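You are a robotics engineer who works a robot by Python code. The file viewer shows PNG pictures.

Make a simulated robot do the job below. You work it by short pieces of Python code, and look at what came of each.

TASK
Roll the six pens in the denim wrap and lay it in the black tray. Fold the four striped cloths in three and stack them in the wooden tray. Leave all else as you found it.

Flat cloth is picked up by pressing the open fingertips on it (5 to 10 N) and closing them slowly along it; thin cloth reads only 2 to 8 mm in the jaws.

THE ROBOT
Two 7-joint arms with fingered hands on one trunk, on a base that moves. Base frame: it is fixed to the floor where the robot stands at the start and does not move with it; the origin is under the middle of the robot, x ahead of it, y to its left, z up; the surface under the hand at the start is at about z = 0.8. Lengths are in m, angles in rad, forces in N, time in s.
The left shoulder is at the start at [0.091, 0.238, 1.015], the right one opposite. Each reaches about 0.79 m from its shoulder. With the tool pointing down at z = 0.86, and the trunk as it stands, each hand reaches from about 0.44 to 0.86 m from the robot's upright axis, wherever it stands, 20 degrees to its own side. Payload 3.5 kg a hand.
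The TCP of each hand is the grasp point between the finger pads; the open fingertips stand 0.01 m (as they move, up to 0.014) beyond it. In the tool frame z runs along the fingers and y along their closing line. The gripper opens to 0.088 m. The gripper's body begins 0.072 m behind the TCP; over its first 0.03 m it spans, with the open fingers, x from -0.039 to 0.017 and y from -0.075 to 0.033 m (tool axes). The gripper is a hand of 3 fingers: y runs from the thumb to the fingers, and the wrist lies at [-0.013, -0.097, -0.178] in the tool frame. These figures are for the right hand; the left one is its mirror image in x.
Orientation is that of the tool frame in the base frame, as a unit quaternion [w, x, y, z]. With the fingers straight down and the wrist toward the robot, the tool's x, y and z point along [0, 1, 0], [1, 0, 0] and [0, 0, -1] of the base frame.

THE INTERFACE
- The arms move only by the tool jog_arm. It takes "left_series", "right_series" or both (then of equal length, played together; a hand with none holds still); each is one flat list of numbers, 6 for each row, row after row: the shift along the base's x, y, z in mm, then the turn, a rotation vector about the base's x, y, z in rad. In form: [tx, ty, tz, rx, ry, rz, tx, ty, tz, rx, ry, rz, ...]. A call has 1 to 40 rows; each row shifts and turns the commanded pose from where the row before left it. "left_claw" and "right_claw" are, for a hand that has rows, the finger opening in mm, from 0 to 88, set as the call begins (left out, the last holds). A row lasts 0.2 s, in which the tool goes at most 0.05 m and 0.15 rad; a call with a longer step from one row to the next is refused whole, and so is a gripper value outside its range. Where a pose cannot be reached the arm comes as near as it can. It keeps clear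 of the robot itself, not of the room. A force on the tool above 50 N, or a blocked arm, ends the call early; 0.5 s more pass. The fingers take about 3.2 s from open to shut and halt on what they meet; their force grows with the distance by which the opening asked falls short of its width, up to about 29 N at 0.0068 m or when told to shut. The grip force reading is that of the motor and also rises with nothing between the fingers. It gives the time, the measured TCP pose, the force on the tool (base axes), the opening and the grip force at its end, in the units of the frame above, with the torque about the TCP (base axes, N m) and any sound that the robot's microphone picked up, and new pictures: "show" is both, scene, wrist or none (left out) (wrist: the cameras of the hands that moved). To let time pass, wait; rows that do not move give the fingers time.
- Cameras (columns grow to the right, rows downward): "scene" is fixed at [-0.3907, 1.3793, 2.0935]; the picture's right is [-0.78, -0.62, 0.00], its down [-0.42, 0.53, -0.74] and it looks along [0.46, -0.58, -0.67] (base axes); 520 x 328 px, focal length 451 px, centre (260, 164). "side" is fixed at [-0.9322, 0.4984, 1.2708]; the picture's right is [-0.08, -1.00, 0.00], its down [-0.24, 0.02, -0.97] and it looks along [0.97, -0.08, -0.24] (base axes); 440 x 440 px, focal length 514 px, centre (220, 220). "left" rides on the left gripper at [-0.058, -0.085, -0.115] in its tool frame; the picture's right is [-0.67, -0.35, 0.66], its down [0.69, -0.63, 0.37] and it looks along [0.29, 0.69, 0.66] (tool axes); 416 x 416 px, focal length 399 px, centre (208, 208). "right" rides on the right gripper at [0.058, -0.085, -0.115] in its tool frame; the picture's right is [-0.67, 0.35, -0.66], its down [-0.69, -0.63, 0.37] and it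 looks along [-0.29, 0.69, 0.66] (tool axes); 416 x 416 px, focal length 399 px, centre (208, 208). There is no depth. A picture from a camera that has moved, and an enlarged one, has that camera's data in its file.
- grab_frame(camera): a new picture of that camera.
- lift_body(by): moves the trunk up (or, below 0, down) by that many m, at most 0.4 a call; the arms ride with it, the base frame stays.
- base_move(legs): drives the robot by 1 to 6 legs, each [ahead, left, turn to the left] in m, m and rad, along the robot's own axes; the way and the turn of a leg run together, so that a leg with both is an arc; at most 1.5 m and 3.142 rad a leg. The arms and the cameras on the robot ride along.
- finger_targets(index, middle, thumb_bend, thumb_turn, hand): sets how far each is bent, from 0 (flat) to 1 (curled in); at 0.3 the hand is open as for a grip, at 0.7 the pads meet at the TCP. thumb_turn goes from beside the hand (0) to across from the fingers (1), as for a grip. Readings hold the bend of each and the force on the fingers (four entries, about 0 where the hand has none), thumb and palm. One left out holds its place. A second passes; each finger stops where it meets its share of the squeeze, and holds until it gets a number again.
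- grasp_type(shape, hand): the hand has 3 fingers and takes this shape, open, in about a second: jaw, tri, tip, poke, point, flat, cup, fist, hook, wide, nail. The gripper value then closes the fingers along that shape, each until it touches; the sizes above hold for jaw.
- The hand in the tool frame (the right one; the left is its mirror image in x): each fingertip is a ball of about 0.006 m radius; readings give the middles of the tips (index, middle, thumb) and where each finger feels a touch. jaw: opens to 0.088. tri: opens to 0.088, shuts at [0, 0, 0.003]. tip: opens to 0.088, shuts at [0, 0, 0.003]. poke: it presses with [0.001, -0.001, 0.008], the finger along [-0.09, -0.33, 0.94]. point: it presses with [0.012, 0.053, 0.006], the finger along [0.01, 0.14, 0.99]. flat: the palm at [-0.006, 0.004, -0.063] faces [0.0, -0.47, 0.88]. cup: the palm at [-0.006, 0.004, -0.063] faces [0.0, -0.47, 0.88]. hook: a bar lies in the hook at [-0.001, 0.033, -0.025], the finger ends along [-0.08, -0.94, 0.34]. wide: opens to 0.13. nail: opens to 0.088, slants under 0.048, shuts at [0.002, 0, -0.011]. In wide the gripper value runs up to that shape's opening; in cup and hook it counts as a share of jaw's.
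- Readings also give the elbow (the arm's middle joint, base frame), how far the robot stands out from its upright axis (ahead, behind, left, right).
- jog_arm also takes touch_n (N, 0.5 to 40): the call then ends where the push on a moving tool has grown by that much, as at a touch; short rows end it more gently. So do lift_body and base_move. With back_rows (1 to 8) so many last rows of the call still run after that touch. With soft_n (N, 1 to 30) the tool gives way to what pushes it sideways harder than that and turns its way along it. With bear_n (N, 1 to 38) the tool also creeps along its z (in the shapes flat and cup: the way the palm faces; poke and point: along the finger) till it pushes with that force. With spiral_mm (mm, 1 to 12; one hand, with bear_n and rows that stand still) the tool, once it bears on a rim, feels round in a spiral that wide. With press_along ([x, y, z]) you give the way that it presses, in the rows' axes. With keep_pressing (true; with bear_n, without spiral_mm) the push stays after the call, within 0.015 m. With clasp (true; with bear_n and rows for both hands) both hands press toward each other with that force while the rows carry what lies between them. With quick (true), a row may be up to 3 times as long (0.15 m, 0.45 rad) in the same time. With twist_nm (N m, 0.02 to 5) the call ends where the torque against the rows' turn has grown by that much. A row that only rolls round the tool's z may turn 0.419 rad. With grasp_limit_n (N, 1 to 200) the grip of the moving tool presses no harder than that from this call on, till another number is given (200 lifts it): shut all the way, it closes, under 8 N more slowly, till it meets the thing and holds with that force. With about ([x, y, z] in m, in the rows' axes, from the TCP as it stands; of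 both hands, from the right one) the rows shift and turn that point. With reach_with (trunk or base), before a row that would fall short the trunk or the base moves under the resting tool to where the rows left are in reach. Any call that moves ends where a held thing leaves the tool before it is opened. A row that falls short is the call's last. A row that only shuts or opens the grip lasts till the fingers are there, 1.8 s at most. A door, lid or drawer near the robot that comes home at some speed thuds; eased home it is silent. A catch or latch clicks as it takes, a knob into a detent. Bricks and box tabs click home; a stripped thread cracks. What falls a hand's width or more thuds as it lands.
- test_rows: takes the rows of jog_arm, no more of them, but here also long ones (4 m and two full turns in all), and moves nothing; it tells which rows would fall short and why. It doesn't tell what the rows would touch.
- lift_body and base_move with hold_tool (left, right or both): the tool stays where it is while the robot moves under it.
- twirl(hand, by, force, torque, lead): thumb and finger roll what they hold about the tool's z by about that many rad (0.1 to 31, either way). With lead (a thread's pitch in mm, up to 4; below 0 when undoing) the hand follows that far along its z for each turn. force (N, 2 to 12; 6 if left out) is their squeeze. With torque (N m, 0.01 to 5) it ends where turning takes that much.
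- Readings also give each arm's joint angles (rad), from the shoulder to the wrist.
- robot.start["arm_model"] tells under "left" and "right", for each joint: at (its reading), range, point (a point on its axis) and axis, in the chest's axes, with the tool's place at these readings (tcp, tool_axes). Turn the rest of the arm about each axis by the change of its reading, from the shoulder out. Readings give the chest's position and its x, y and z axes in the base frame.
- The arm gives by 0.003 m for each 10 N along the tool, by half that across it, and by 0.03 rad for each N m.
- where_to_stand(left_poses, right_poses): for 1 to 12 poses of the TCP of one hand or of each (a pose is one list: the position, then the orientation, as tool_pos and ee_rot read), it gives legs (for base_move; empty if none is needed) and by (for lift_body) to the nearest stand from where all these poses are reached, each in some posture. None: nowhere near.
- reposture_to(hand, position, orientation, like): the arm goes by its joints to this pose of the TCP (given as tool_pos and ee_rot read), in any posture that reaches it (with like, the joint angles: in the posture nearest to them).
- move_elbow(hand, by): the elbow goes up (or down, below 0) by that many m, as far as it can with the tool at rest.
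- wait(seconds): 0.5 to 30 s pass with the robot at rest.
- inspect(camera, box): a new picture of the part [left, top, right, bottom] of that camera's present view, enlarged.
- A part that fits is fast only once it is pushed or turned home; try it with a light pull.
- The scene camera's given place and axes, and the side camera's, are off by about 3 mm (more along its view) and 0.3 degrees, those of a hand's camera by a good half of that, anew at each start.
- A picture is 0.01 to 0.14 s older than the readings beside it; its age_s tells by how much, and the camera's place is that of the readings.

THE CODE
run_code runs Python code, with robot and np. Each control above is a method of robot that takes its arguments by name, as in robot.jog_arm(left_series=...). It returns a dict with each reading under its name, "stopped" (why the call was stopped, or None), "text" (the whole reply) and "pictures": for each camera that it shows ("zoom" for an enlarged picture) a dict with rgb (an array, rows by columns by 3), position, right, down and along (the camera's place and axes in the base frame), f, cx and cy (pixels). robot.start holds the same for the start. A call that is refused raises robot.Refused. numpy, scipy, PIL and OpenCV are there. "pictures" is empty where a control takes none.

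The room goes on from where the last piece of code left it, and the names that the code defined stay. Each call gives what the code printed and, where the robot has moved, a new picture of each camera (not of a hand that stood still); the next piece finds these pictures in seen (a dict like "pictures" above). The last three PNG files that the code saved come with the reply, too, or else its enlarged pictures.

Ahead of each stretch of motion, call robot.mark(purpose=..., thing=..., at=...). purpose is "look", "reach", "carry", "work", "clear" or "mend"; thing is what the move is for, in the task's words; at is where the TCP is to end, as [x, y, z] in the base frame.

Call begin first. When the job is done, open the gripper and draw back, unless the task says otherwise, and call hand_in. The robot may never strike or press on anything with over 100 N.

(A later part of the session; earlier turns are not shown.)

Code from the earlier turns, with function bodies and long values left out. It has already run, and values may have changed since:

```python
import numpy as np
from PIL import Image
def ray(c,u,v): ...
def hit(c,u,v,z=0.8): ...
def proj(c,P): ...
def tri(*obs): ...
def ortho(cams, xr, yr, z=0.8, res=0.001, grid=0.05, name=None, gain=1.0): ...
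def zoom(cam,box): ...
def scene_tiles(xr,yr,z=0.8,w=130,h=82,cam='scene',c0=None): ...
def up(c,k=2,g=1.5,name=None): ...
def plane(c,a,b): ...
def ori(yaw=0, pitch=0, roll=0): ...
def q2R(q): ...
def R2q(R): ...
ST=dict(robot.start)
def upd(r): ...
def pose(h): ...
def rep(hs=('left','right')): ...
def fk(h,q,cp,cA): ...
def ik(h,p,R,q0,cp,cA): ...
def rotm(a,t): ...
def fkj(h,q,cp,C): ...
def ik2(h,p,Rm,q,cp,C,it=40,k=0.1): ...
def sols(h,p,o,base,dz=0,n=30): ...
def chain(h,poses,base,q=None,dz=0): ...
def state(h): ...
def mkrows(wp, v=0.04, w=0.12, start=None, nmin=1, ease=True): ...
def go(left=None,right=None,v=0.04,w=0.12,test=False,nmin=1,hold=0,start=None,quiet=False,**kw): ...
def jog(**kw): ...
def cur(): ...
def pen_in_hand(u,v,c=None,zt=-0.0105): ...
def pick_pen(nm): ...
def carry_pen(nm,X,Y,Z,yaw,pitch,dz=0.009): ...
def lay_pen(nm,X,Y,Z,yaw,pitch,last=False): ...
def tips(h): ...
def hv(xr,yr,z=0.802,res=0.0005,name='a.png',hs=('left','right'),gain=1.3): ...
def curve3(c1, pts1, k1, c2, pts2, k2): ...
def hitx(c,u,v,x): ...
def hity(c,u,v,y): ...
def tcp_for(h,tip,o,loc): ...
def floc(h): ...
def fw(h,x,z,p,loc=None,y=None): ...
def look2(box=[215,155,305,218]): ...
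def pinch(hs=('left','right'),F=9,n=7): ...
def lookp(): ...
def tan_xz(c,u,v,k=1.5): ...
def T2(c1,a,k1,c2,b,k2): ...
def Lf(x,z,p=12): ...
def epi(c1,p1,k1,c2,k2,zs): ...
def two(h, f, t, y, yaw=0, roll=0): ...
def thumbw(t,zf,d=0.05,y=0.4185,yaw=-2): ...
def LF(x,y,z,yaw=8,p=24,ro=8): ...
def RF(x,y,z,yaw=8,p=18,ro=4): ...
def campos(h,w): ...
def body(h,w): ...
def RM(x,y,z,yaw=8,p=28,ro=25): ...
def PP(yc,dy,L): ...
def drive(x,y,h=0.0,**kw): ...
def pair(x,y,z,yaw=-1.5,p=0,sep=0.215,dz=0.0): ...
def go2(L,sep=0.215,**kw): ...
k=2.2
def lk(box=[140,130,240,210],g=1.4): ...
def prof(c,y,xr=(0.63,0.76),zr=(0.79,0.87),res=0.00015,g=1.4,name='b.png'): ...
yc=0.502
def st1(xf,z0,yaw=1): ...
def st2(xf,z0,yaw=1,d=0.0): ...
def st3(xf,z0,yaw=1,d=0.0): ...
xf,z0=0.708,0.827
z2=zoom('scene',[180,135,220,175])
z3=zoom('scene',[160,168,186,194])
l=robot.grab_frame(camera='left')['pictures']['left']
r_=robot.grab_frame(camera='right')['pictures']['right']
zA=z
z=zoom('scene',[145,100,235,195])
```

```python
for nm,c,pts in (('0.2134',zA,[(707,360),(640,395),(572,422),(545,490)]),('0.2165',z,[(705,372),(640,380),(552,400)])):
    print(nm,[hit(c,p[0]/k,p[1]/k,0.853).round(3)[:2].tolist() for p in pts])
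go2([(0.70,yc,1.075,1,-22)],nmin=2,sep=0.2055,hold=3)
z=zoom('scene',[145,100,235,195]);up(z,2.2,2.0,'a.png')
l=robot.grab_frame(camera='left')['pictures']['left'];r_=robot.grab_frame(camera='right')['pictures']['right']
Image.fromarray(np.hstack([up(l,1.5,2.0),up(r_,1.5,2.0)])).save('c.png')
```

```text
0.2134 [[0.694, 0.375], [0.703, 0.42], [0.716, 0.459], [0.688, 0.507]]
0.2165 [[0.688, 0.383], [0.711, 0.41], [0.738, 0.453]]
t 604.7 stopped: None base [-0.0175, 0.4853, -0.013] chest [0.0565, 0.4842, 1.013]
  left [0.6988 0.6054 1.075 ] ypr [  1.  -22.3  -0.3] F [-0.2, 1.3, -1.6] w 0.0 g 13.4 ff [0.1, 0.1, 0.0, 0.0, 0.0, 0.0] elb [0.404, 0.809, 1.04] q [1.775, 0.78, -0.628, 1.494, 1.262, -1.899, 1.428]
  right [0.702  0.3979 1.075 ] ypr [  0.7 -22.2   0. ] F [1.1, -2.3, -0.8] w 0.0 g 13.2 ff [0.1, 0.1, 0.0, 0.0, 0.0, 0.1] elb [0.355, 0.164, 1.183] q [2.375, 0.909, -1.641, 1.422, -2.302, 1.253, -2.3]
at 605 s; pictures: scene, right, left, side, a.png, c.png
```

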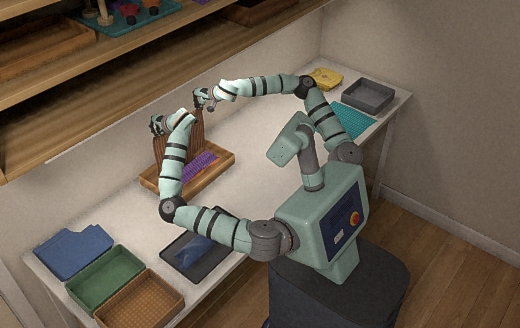

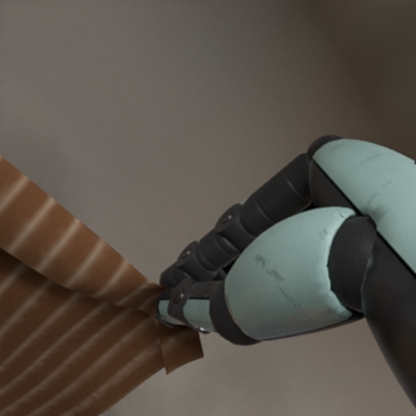

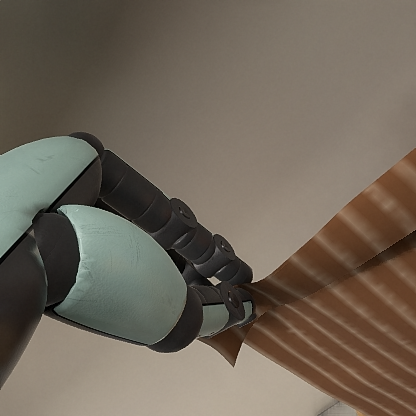

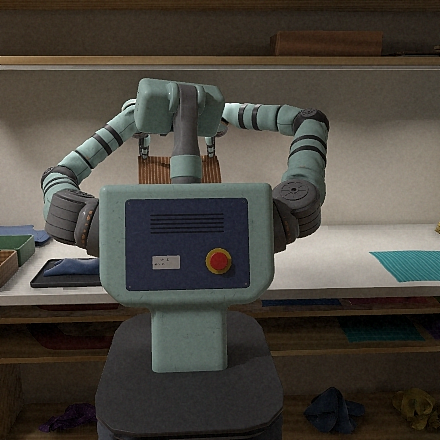

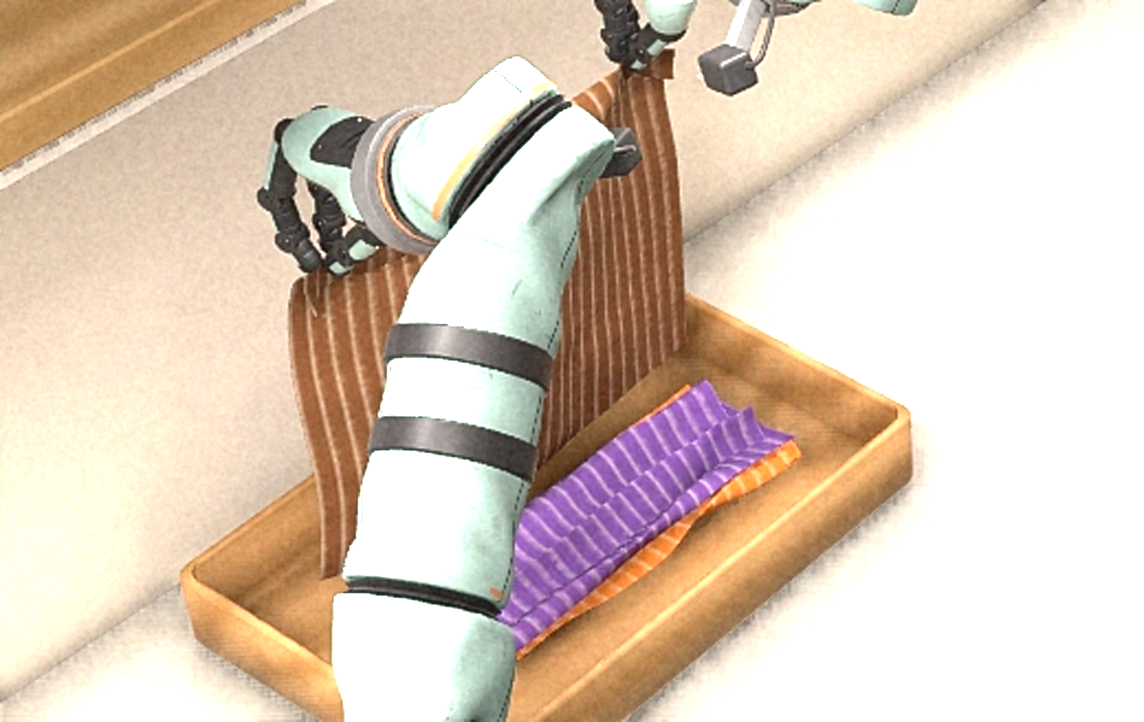

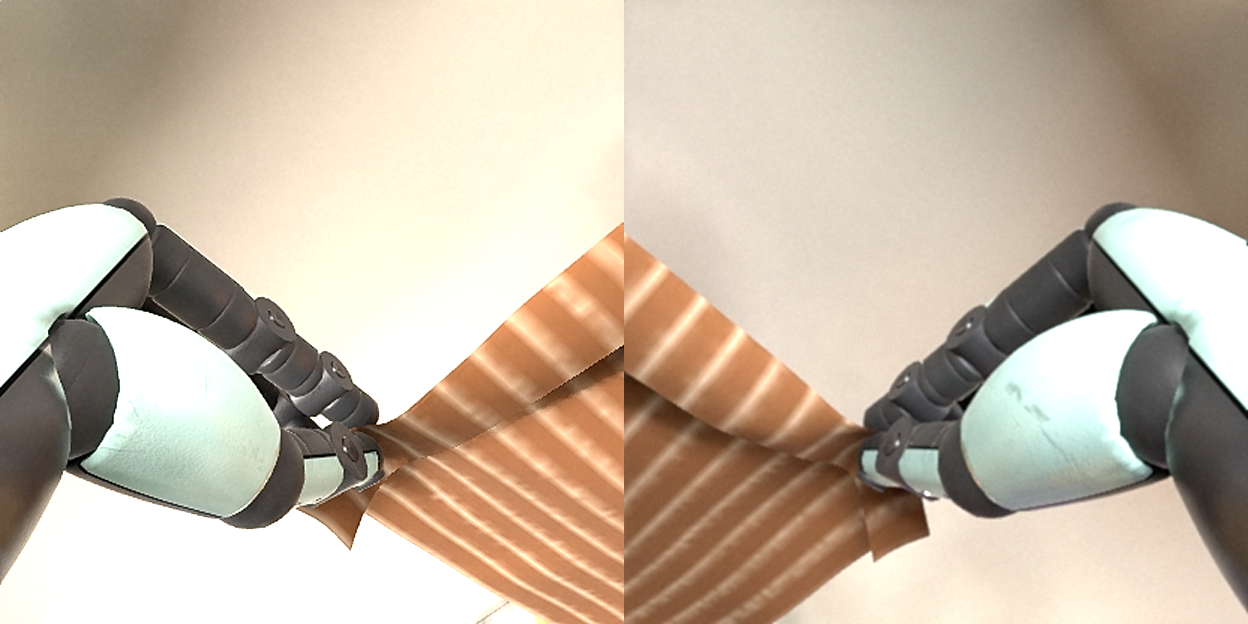

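```python
for H in (0.853,0.86):
    print([hit(z,p[0]/k,p[1]/k,H).round(3)[:2].tolist() for p in [(687,347),(620,400),(545,465),(322,578)]])
print(hity(z,687/k,347/k,0.369).round(3),hity(z,322/k,578/k,0.634).round(3))
```

```text
[[0.711, 0.373], [0.708, 0.429], [0.702, 0.493], [0.73, 0.628]]
[[0.705, 0.379], [0.702, 0.435], [0.696, 0.498], [0.724, 0.632]]
[0.716 0.369 0.848] [0.721 0.634 0.863]
at 605 s; pictures: none, as the robot has not moved
```

```python
SEP=0.209
robot.mark(purpose='work',thing='brown striped cloth: fold in three on the stack',at=[0.671,0.61,0.848])
go2([(0.708,yc,1.057,1,-22),(xf-0.006,yc,z0+0.215,1,-21),(xf-0.036,yc,z0+0.189,1,-19),(xf-0.0665,yc,z0+0.16,1,-15)],v=0.008,sep=SEP)
z=zoom('scene',[145,115,235,200]);up(z,2.2,1.9,'a.png')
z3=zoom('scene',[160,168,186,194]);up(z3,2,1.8,'b.png')
```

```text
t 608.9 stopped: None base [-0.0175, 0.4853, -0.013] chest [0.0563, 0.4843, 1.0131]
  left [0.6394 0.6071 0.9863] ypr [  1.3 -14.9   0.1] F [1.6, -1.1, 0.8] w 0.0 g 13.4 ff [0.0, 0.0, 0.0, 0.0, 0.0, 0.1] elb [0.391, 0.844, 0.996] q [1.592, 0.857, -0.658, 1.803, 1.41, -2.07, 1.696]
  right [0.6431 0.3981 0.9869] ypr [  1. -15.  -0.] F [1.2, -2.5, -2.1] w 0.0 g 12.9 ff [0.1, 0.1, 0.1, 0.0, 0.0, 0.0] elb [0.352, 0.137, 1.167] q [2.314, 0.993, -1.682, 1.738, -2.374, 1.316, -2.11]
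at 609 s; pictures: scene, right, left, side, a.png, b.png
```

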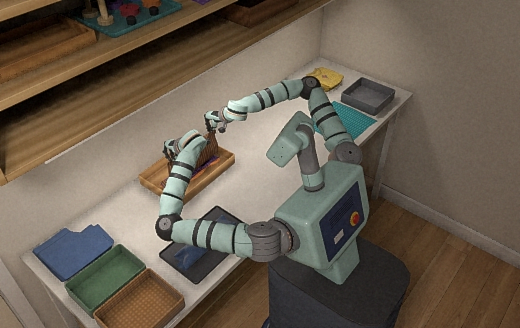

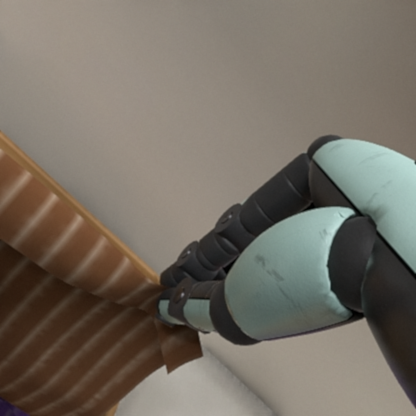

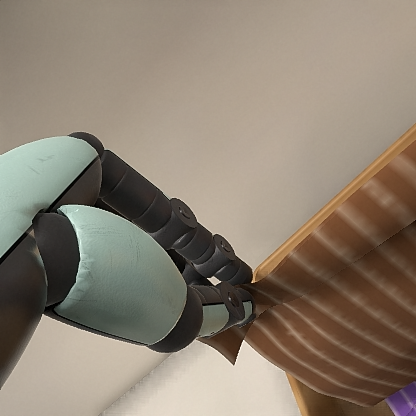

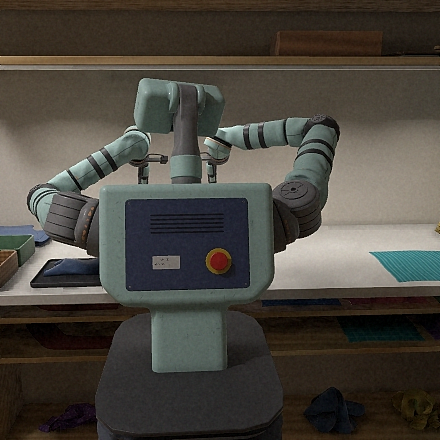

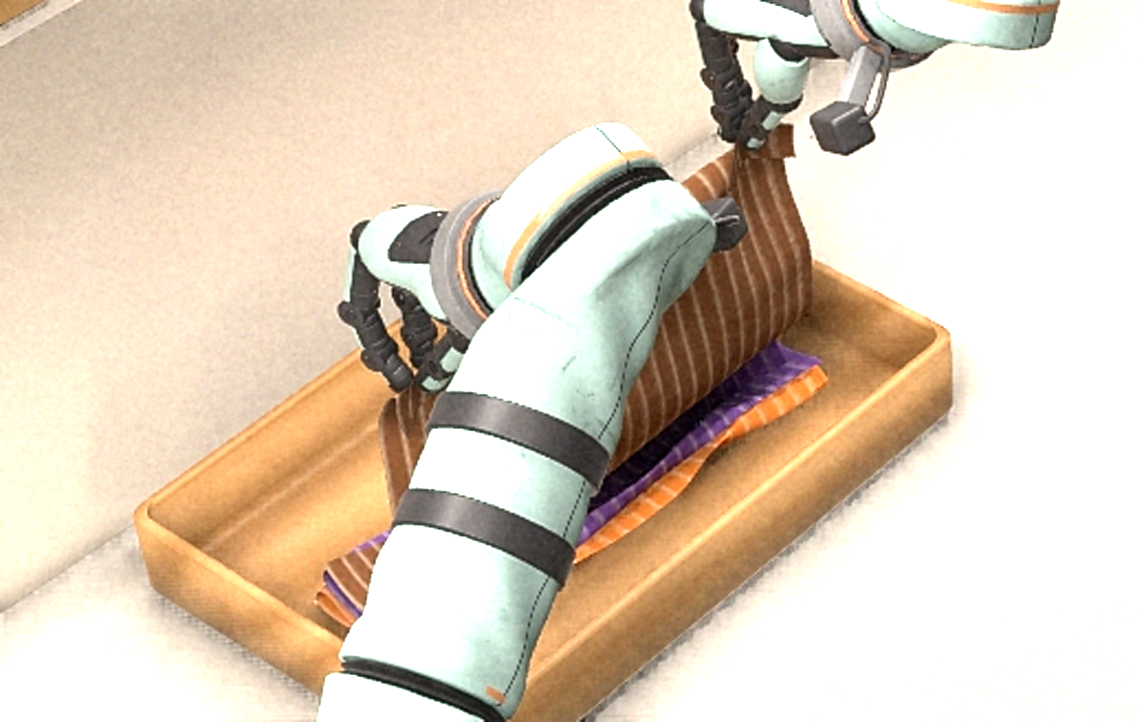

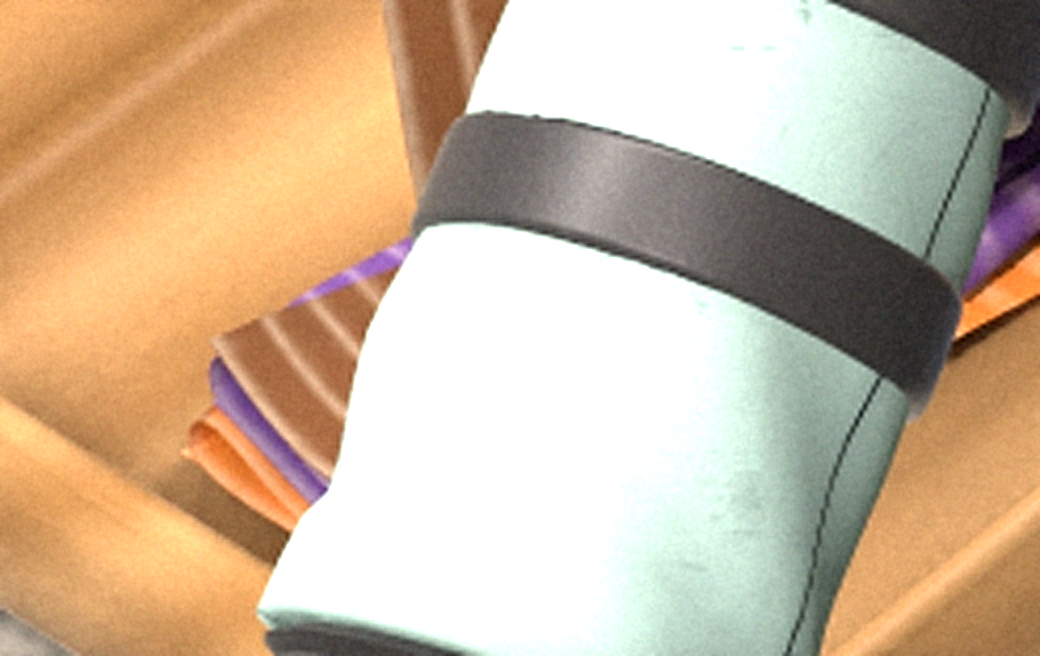

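```python
go2([(xf-0.055,yc,z0+0.148,1,-13),(xf-0.02,yc,z0+0.113,1,-7),(xf+0.015,yc,z0+0.078,1,-2)],v=0.01,sep=0.2125)
z,l,r_=lk(g=1.6)
im=ortho(z,(0.60,0.80),(0.33,0.67),z=0.83,res=0.0004,name='b.png',gain=1.5,grid=0.02)
```

```text
t 612.2 stopped: None base [-0.0175, 0.4853, -0.013] chest [0.0568, 0.4843, 1.013]
  left [0.721  0.6081 0.9053] ypr [ 0.8 -2.2  0.1] F [-1.1, -2.1, -2.1] w 0.0 g 13.0 ff [0.0, 0.0, 0.1, 0.0, 0.1, 0.1] elb [0.408, 0.792, 0.978] q [1.607, 0.667, -0.691, 1.255, 1.302, -1.791, 1.295]
  right [0.7248 0.3952 0.906 ] ypr [ 1.  -1.7  0.2] F [1.4, -2.3, -1.2] w 0.0 g 12.9 ff [0.1, 0.0, 0.0, 0.0, 0.0, 0.1] elb [0.398, 0.195, 1.105] q [2.112, 0.737, -1.653, 1.147, -2.061, 1.189, -2.503]
at 612 s; pictures: scene, right, left, side, a.png, c.png, b.png
```

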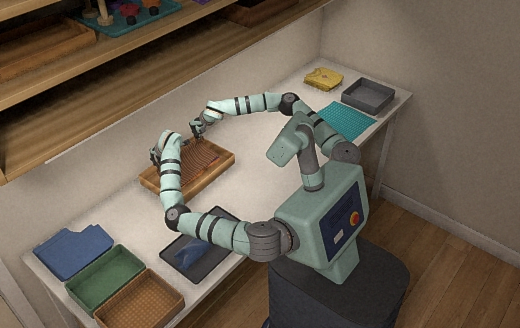

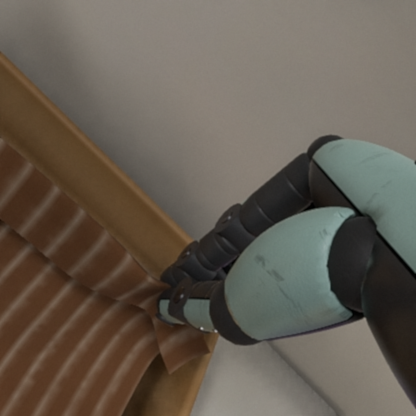

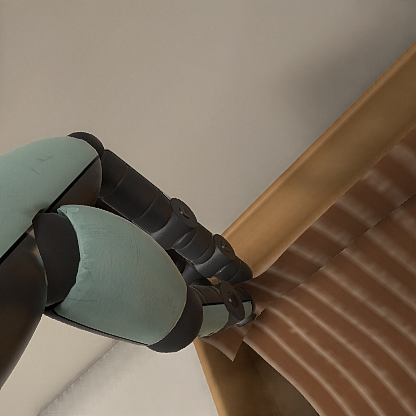

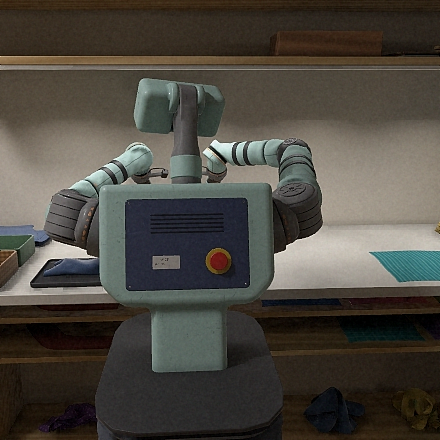

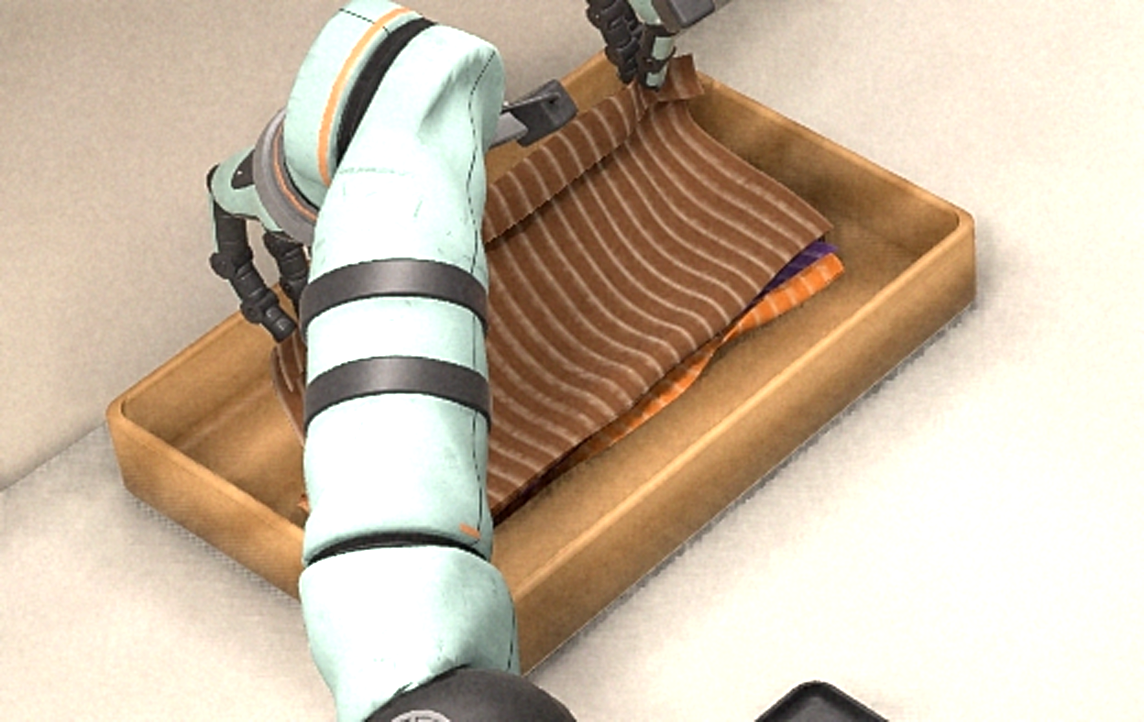

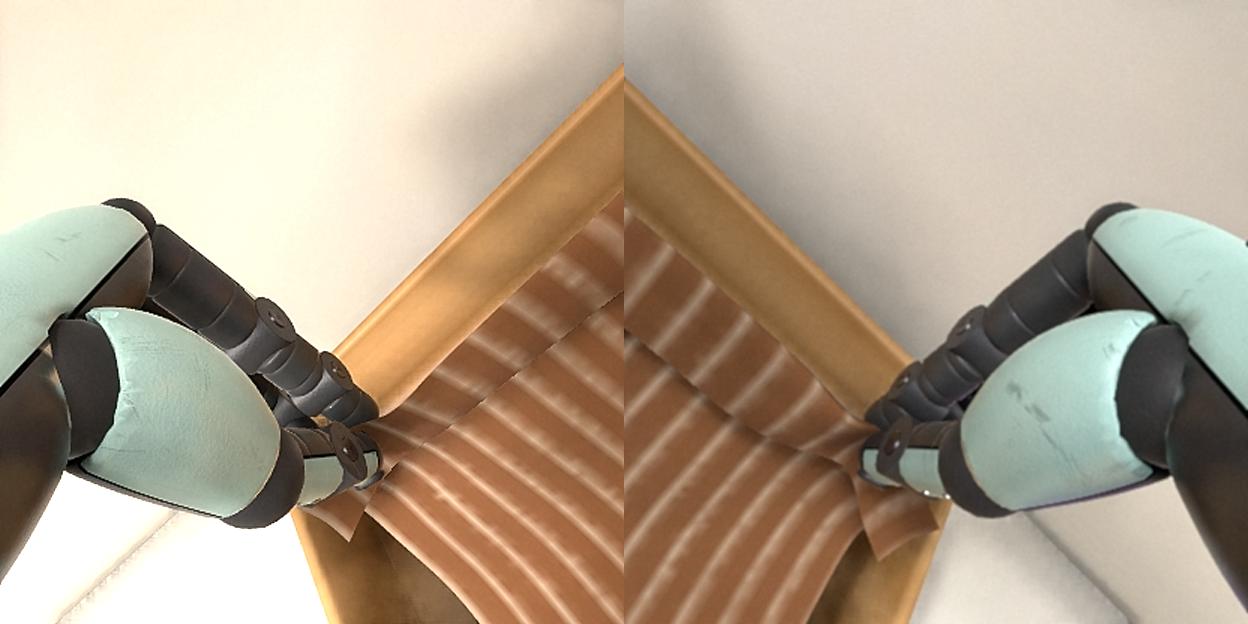

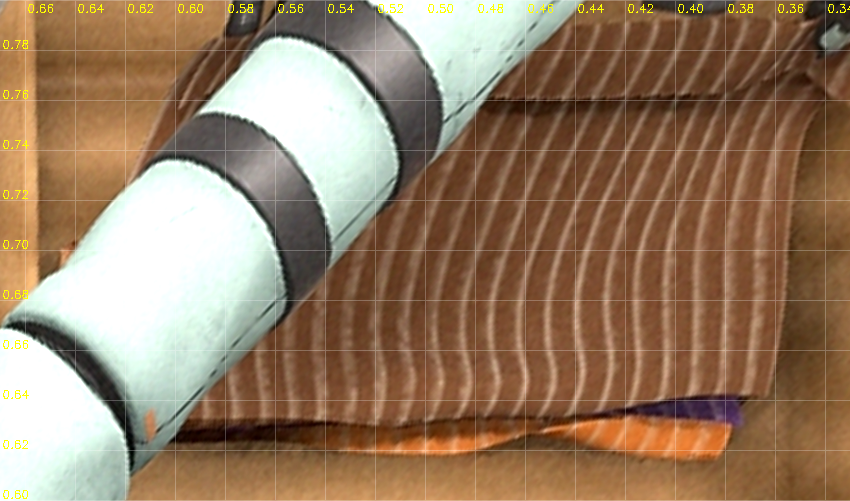

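```python
go2([(xf+0.012,yc,z0+0.063,1,0),(xf-0.012,yc,z0+0.046,1,9),(xf-0.037,yc,z0+0.033,1,19)],v=0.008,w=0.06,sep=0.214)
z,l,r_=lk(g=1.6)
hv((0.60,0.76),(0.34,0.66),z=0.838,res=0.0005,name='b.png',gain=1.7)
```

```text
t 614.8 stopped: None base [-0.0175, 0.4853, -0.013] chest [0.0568, 0.4843, 1.013]
  left [0.6696 0.6086 0.8608] ypr [ 1.2 18.8 -0. ] F [1.0, -1.7, -0.3] w 0.0 g 13.2 ff [0.0, 0.0, 0.0, 0.1, 0.0, 0.0] elb [0.409, 0.782, 0.974] q [1.604, 0.63, -0.698, 1.15, 1.67, -2.087, 1.41]
  right [0.6729 0.3958 0.8594] ypr [ 1.2 19.  -0.2] F [-1.0, 0.6, -0.6] w 0.0 g 12.9 ff [0.0, 0.1, 0.0, 0.1, 0.0, 0.1] elb [0.404, 0.211, 1.089] q [2.073, 0.672, -1.667, 1.035, -1.833, 1.431, -2.78]
at 615 s; pictures: scene, right, left, side, a.png, c.png, b.png
```

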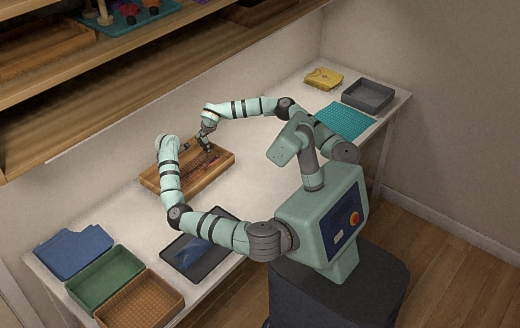

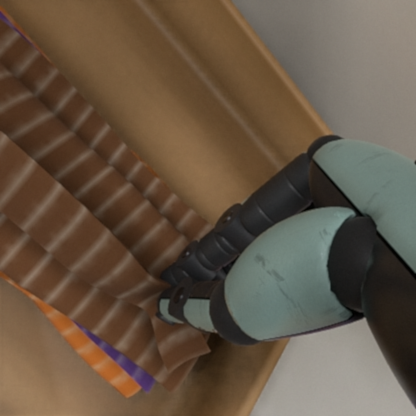

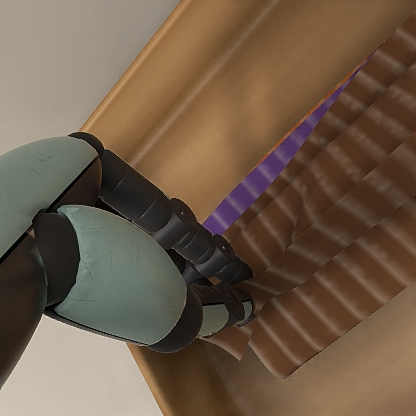

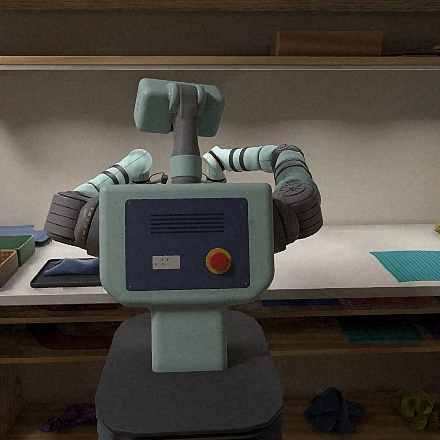

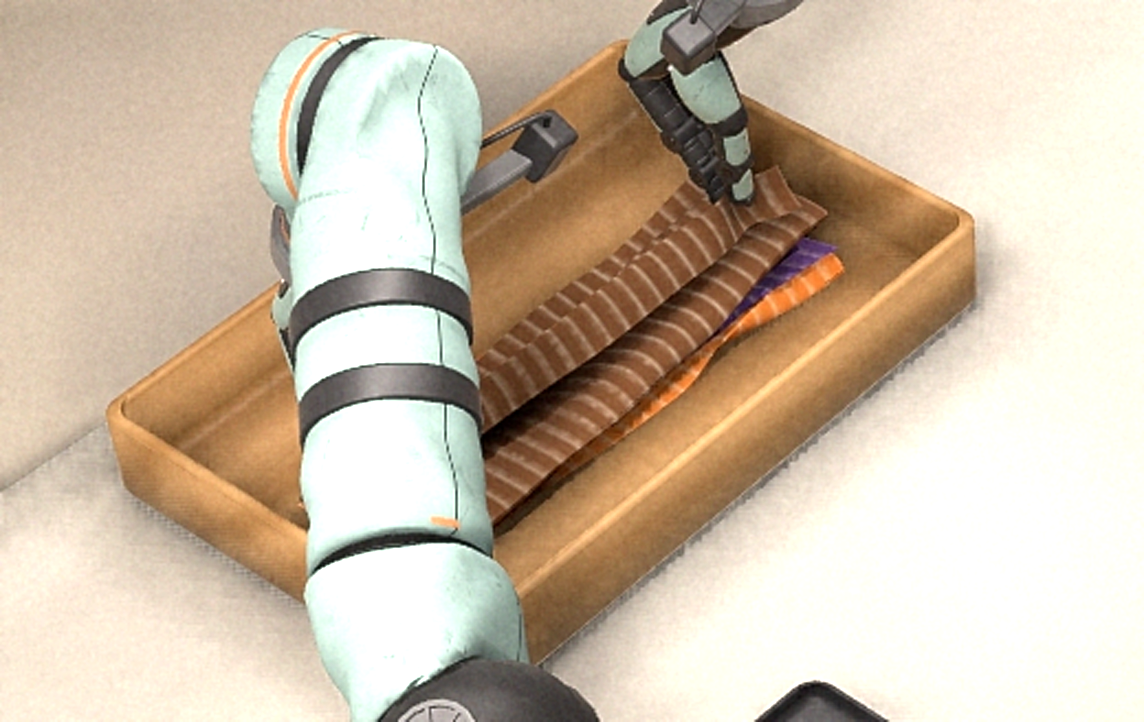

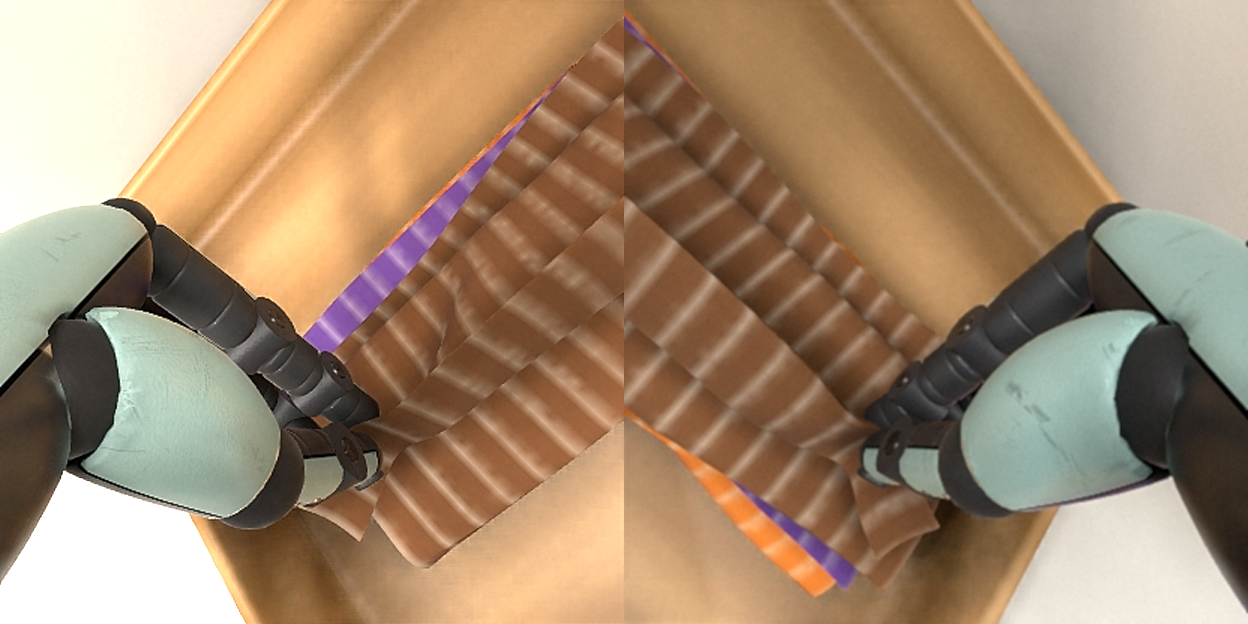

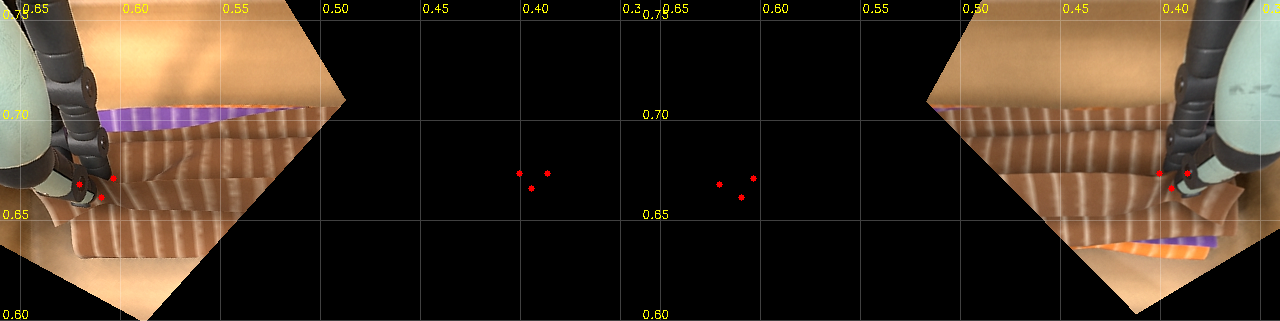

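```python
robot.mark(purpose='mend',thing='brown striped cloth: even out the three layers',at=[0.673,0.61,0.858])
go2([(0.69,yc,0.885,0,10),(0.712,yc,0.925,-1,2),(0.731,yc,0.908,-1.3,0)],v=0.01,w=0.07,sep=0.213)
z,l,r_=lk(g=1.6)
im=ortho(z,(0.60,0.80),(0.33,0.67),z=0.83,res=0.0004,name='b.png',gain=1.5,grid=0.02)
```

```text
t 617.9 stopped: None base [-0.0175, 0.4853, -0.013] chest [0.0569, 0.4842, 1.013]
  left [0.7335 0.609  0.9075] ypr [-1.6  0.2  0.4] F [0.3, -0.8, -0.8] w 0.0 g 13.6 ff [0.0, 0.0, 0.1, 0.0, 0.0, 0.0] elb [0.412, 0.777, 0.987] q [1.649, 0.627, -0.672, 1.115, 1.323, -1.761, 1.164]
  right [0.7286 0.3952 0.9079] ypr [-1.5  0.2  0.1] F [0.2, 0.1, -0.8] w 0.0 g 12.6 ff [0.0, 0.1, 0.0, 0.0, 0.0, 0.1] elb [0.4, 0.208, 1.106] q [2.122, 0.695, -1.665, 1.065, -2.018, 1.23, -2.541]
at 618 s; pictures: scene, right, left, side, a.png, c.png, b.png
```

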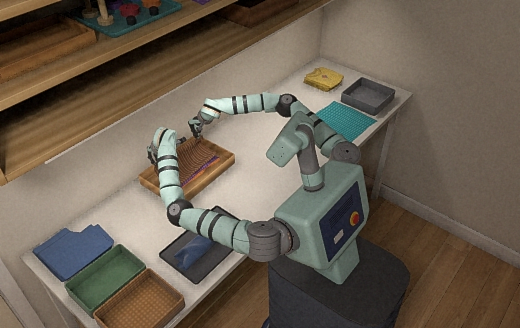

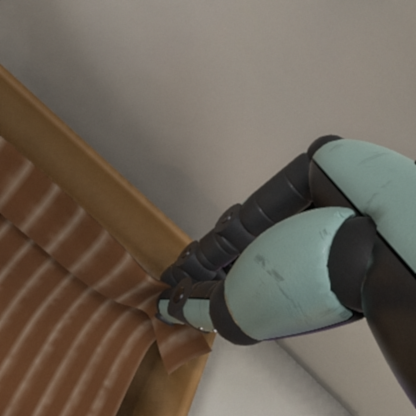

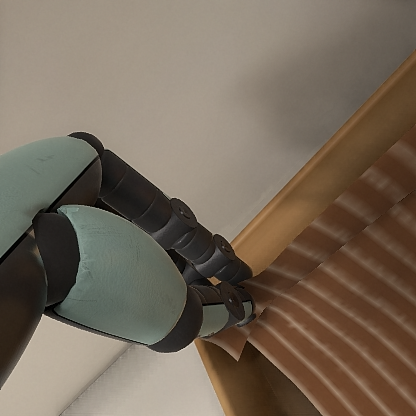

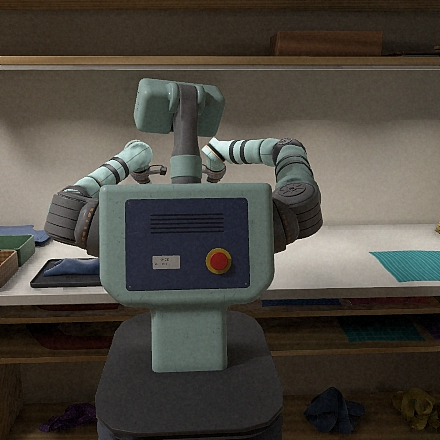

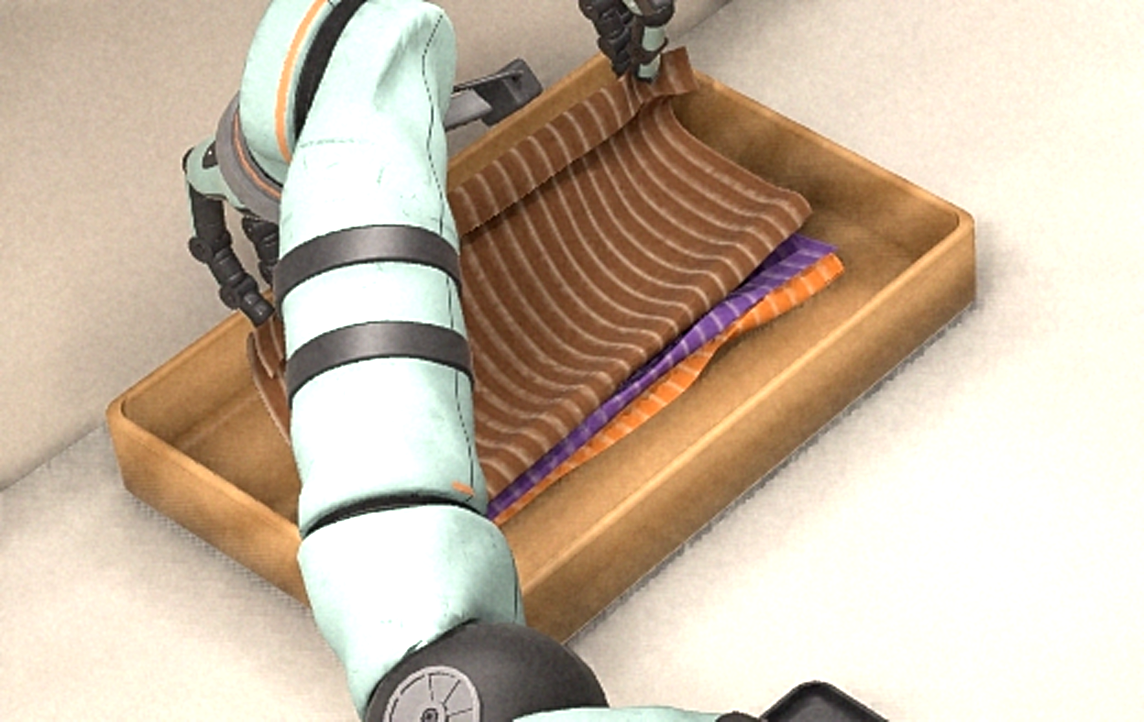

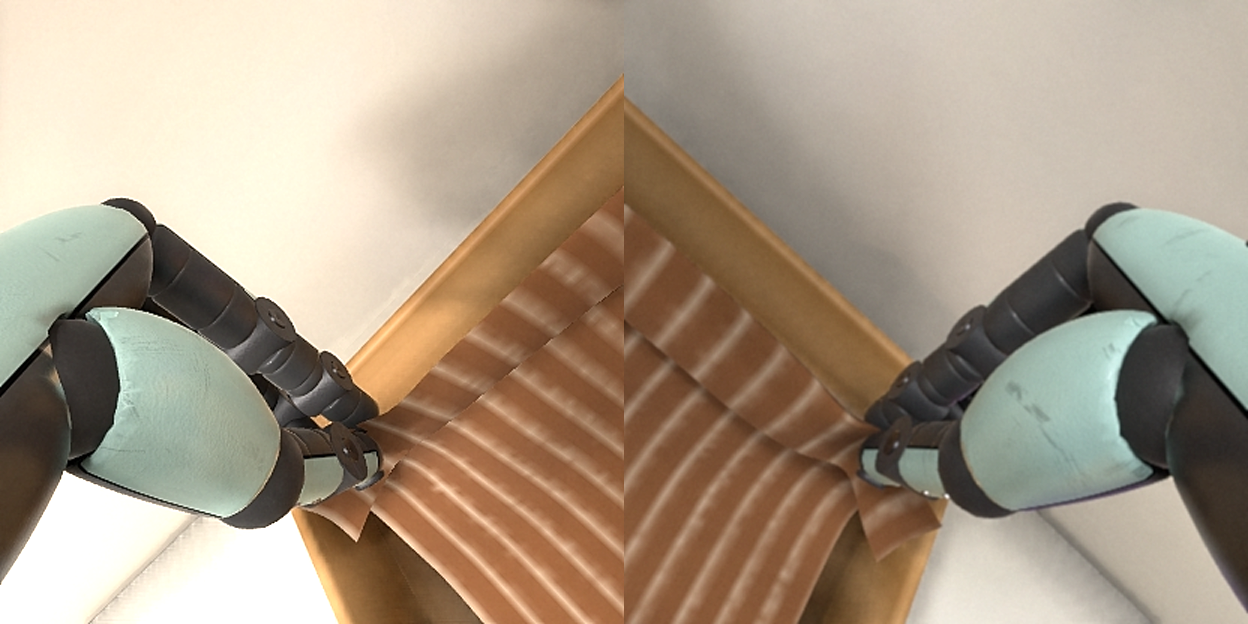

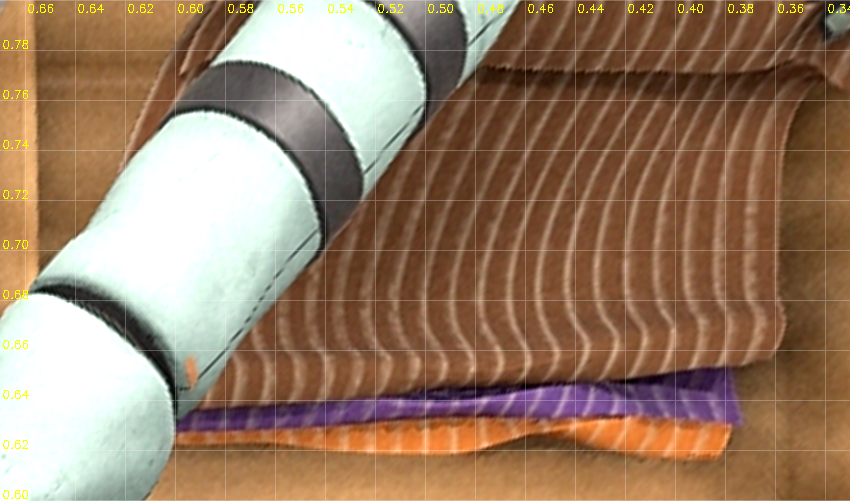

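```python
robot.mark(purpose='work',thing='brown striped cloth: fold in three on the stack',at=[0.671,0.61,0.848])
go2([(0.727,yc,0.891,-0.5,2),(0.70,yc,0.873,0.5,10),(0.672,yc,0.859,1,19)],v=0.008,w=0.06,sep=0.214)
z,l,r_=lk(g=1.6)
hv((0.60,0.76),(0.34,0.66),z=0.838,res=0.0005,name='b.png',gain=1.7)
```

```text
t 621.1 stopped: None base [-0.0175, 0.4853, -0.013] chest [0.0569, 0.4843, 1.013]
  left [0.6698 0.6089 0.8591] ypr [ 1.  18.9 -0.2] F [0.7, -1.9, -1.3] w 0.0 g 13.0 ff [0.0, 0.0, 0.1, 0.0, 0.1, 0.1] elb [0.409, 0.781, 0.971] q [1.597, 0.623, -0.682, 1.148, 1.66, -2.094, 1.403]
  right [0.6736 0.3953 0.8594] ypr [ 1.1 18.8  0.3] F [0.5, -0.4, 0.5] w 0.0 g 13.2 ff [0.1, 0.1, 0.0, 0.0, 0.0, 0.1] elb [0.404, 0.21, 1.09] q [2.072, 0.675, -1.669, 1.037, -1.826, 1.424, -2.775]
at 621 s; pictures: scene, right, left, side, a.png, c.png, b.png
```

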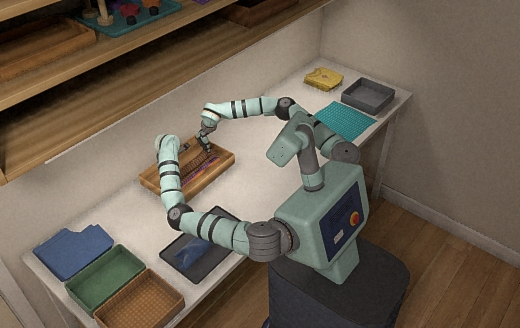

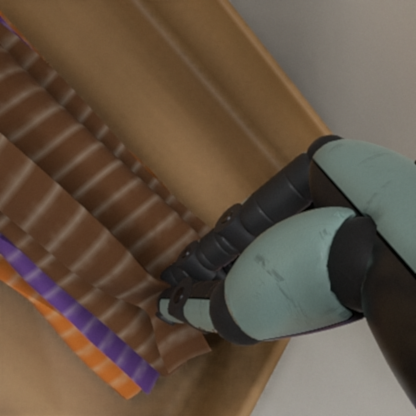

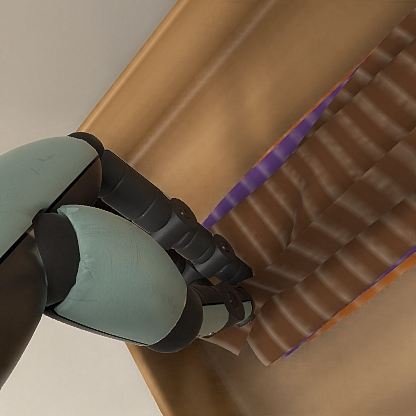

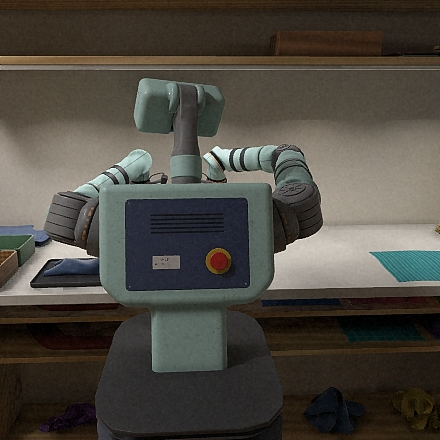

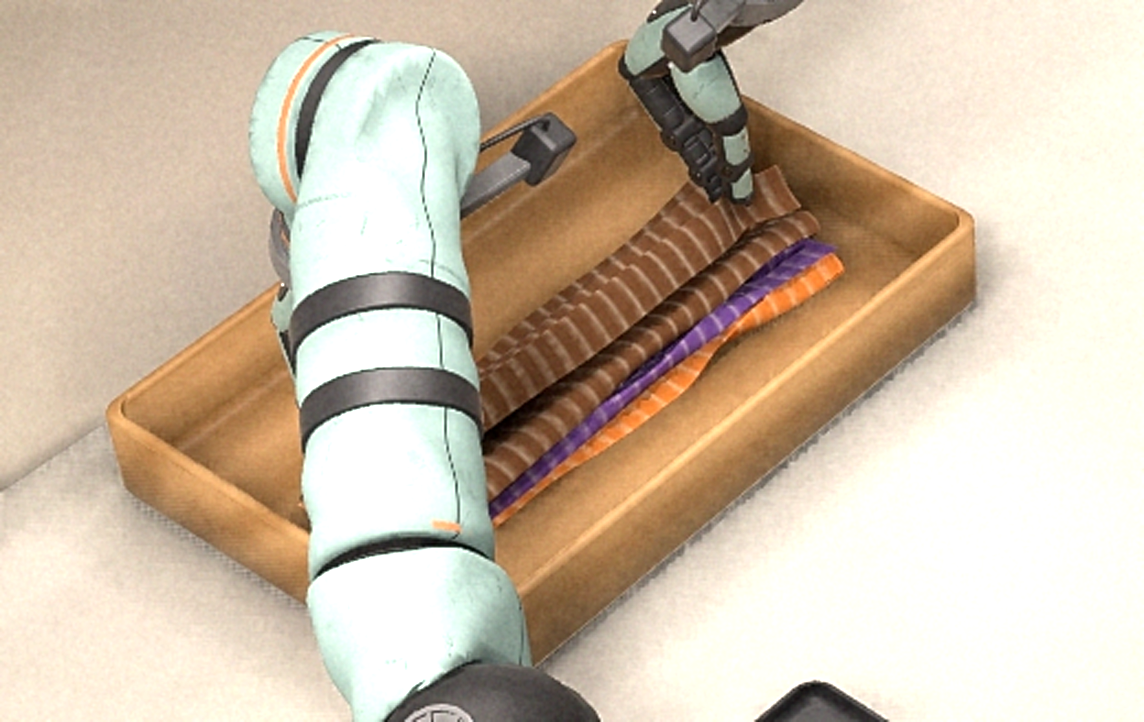

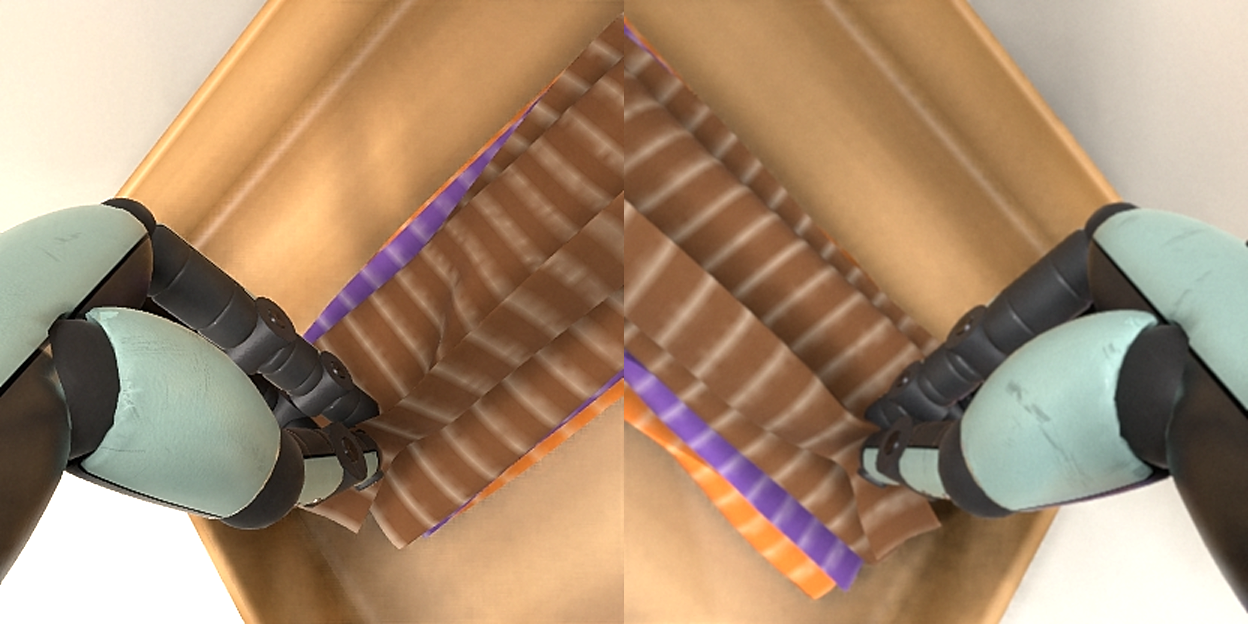

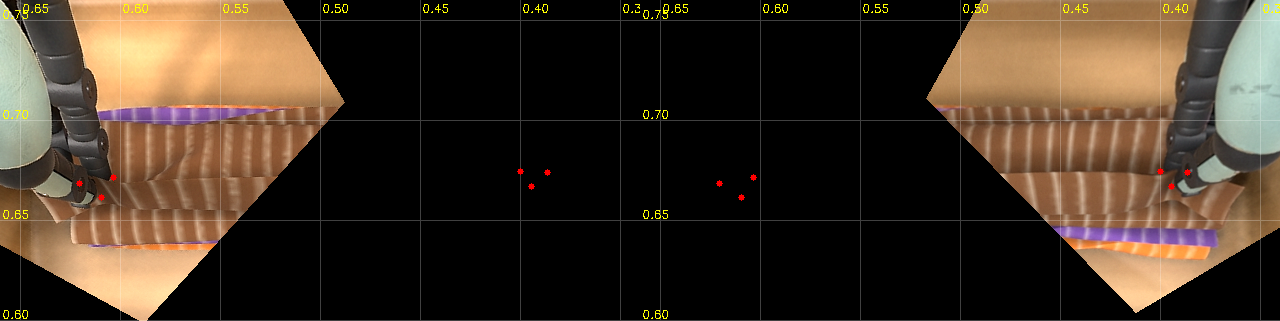

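```python
go2([(0.673,yc,0.847,1,19)],v=0.005,quiet=True,sep=0.214)
robot.mark(purpose='work',thing='brown striped cloth: let go and smooth the top layer',at=[0.670,0.61,0.825])
jog(left_series=[0.]*6*3,right_series=[0.]*6*3,left_claw=13,right_claw=13)
go2([(0.671,yc,0.849,1,-3)],w=0.08,sep=0.214)
print(tips('left').round(4),tips('right').round(4))
z,l,r_=lk(g=1.7)
hv((0.60,0.76),(0.34,0.66),z=0.843,res=0.0005,name='b.png',gain=1.9)
```

```text
t 623.8 stopped: None base [-0.0175, 0.4853, -0.013] chest [0.0569, 0.4843, 1.013]
  left [0.6706 0.6093 0.847 ] ypr [ 1.  18.9 -0.2] F [-1.0, 1.3, -0.5] w 0.0148 g 0.1 ff [0.0, 0.0, 0.0, 0.0, 0.0, 0.1] elb [0.408, 0.781, 0.964] q [1.576, 0.618, -0.684, 1.148, 1.632, -2.066, 1.388]
  right [0.6747 0.3948 0.8469] ypr [ 0.9 19.  -0.2] F [0.0, -2.1, -0.6] w 0.0141 g 0.1 ff [0.0, 0.0, 0.0, 0.0, 0.1, 0.0] elb [0.406, 0.212, 1.083] q [2.054, 0.661, -1.674, 1.026, -1.831, 1.41, -2.77]
t 625.5 stopped: None base [-0.0175, 0.4853, -0.013] chest [0.0566, 0.4843, 1.013]
  left [0.6688 0.6087 0.8491] ypr [ 1.2 -2.8 -0.1] F [1.1, -0.4, -2.4] w 0.0148 g 0.1 ff [0.0, 0.0, 0.0, 0.0, 0.1, 0.0] elb [0.385, 0.829, 0.93] q [1.403, 0.735, -0.691, 1.585, 1.255, -1.85, 1.492]
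  right [0.6729 0.3947 0.8487] ypr [ 1.1 -3.   0.2] F [1.5, -3.7, -1.0] w 0.0141 g 0.1 ff [0.0, 0.0, 0.0, 0.0, 0.0, 0.0] elb [0.39, 0.16, 1.098] q [2.068, 0.846, -1.721, 1.51, -2.279, 1.147, -2.15]
[[0.681  0.6031 0.8464]
 [0.6821 0.619  0.8465]
 [0.6552 0.6091 0.8459]] [[0.6858 0.3999 0.8462]
 [0.6865 0.386  0.8461]
 [0.6592 0.3955 0.8451]]
at 625 s; pictures: scene, right, left, side, a.png, c.png, b.png
```

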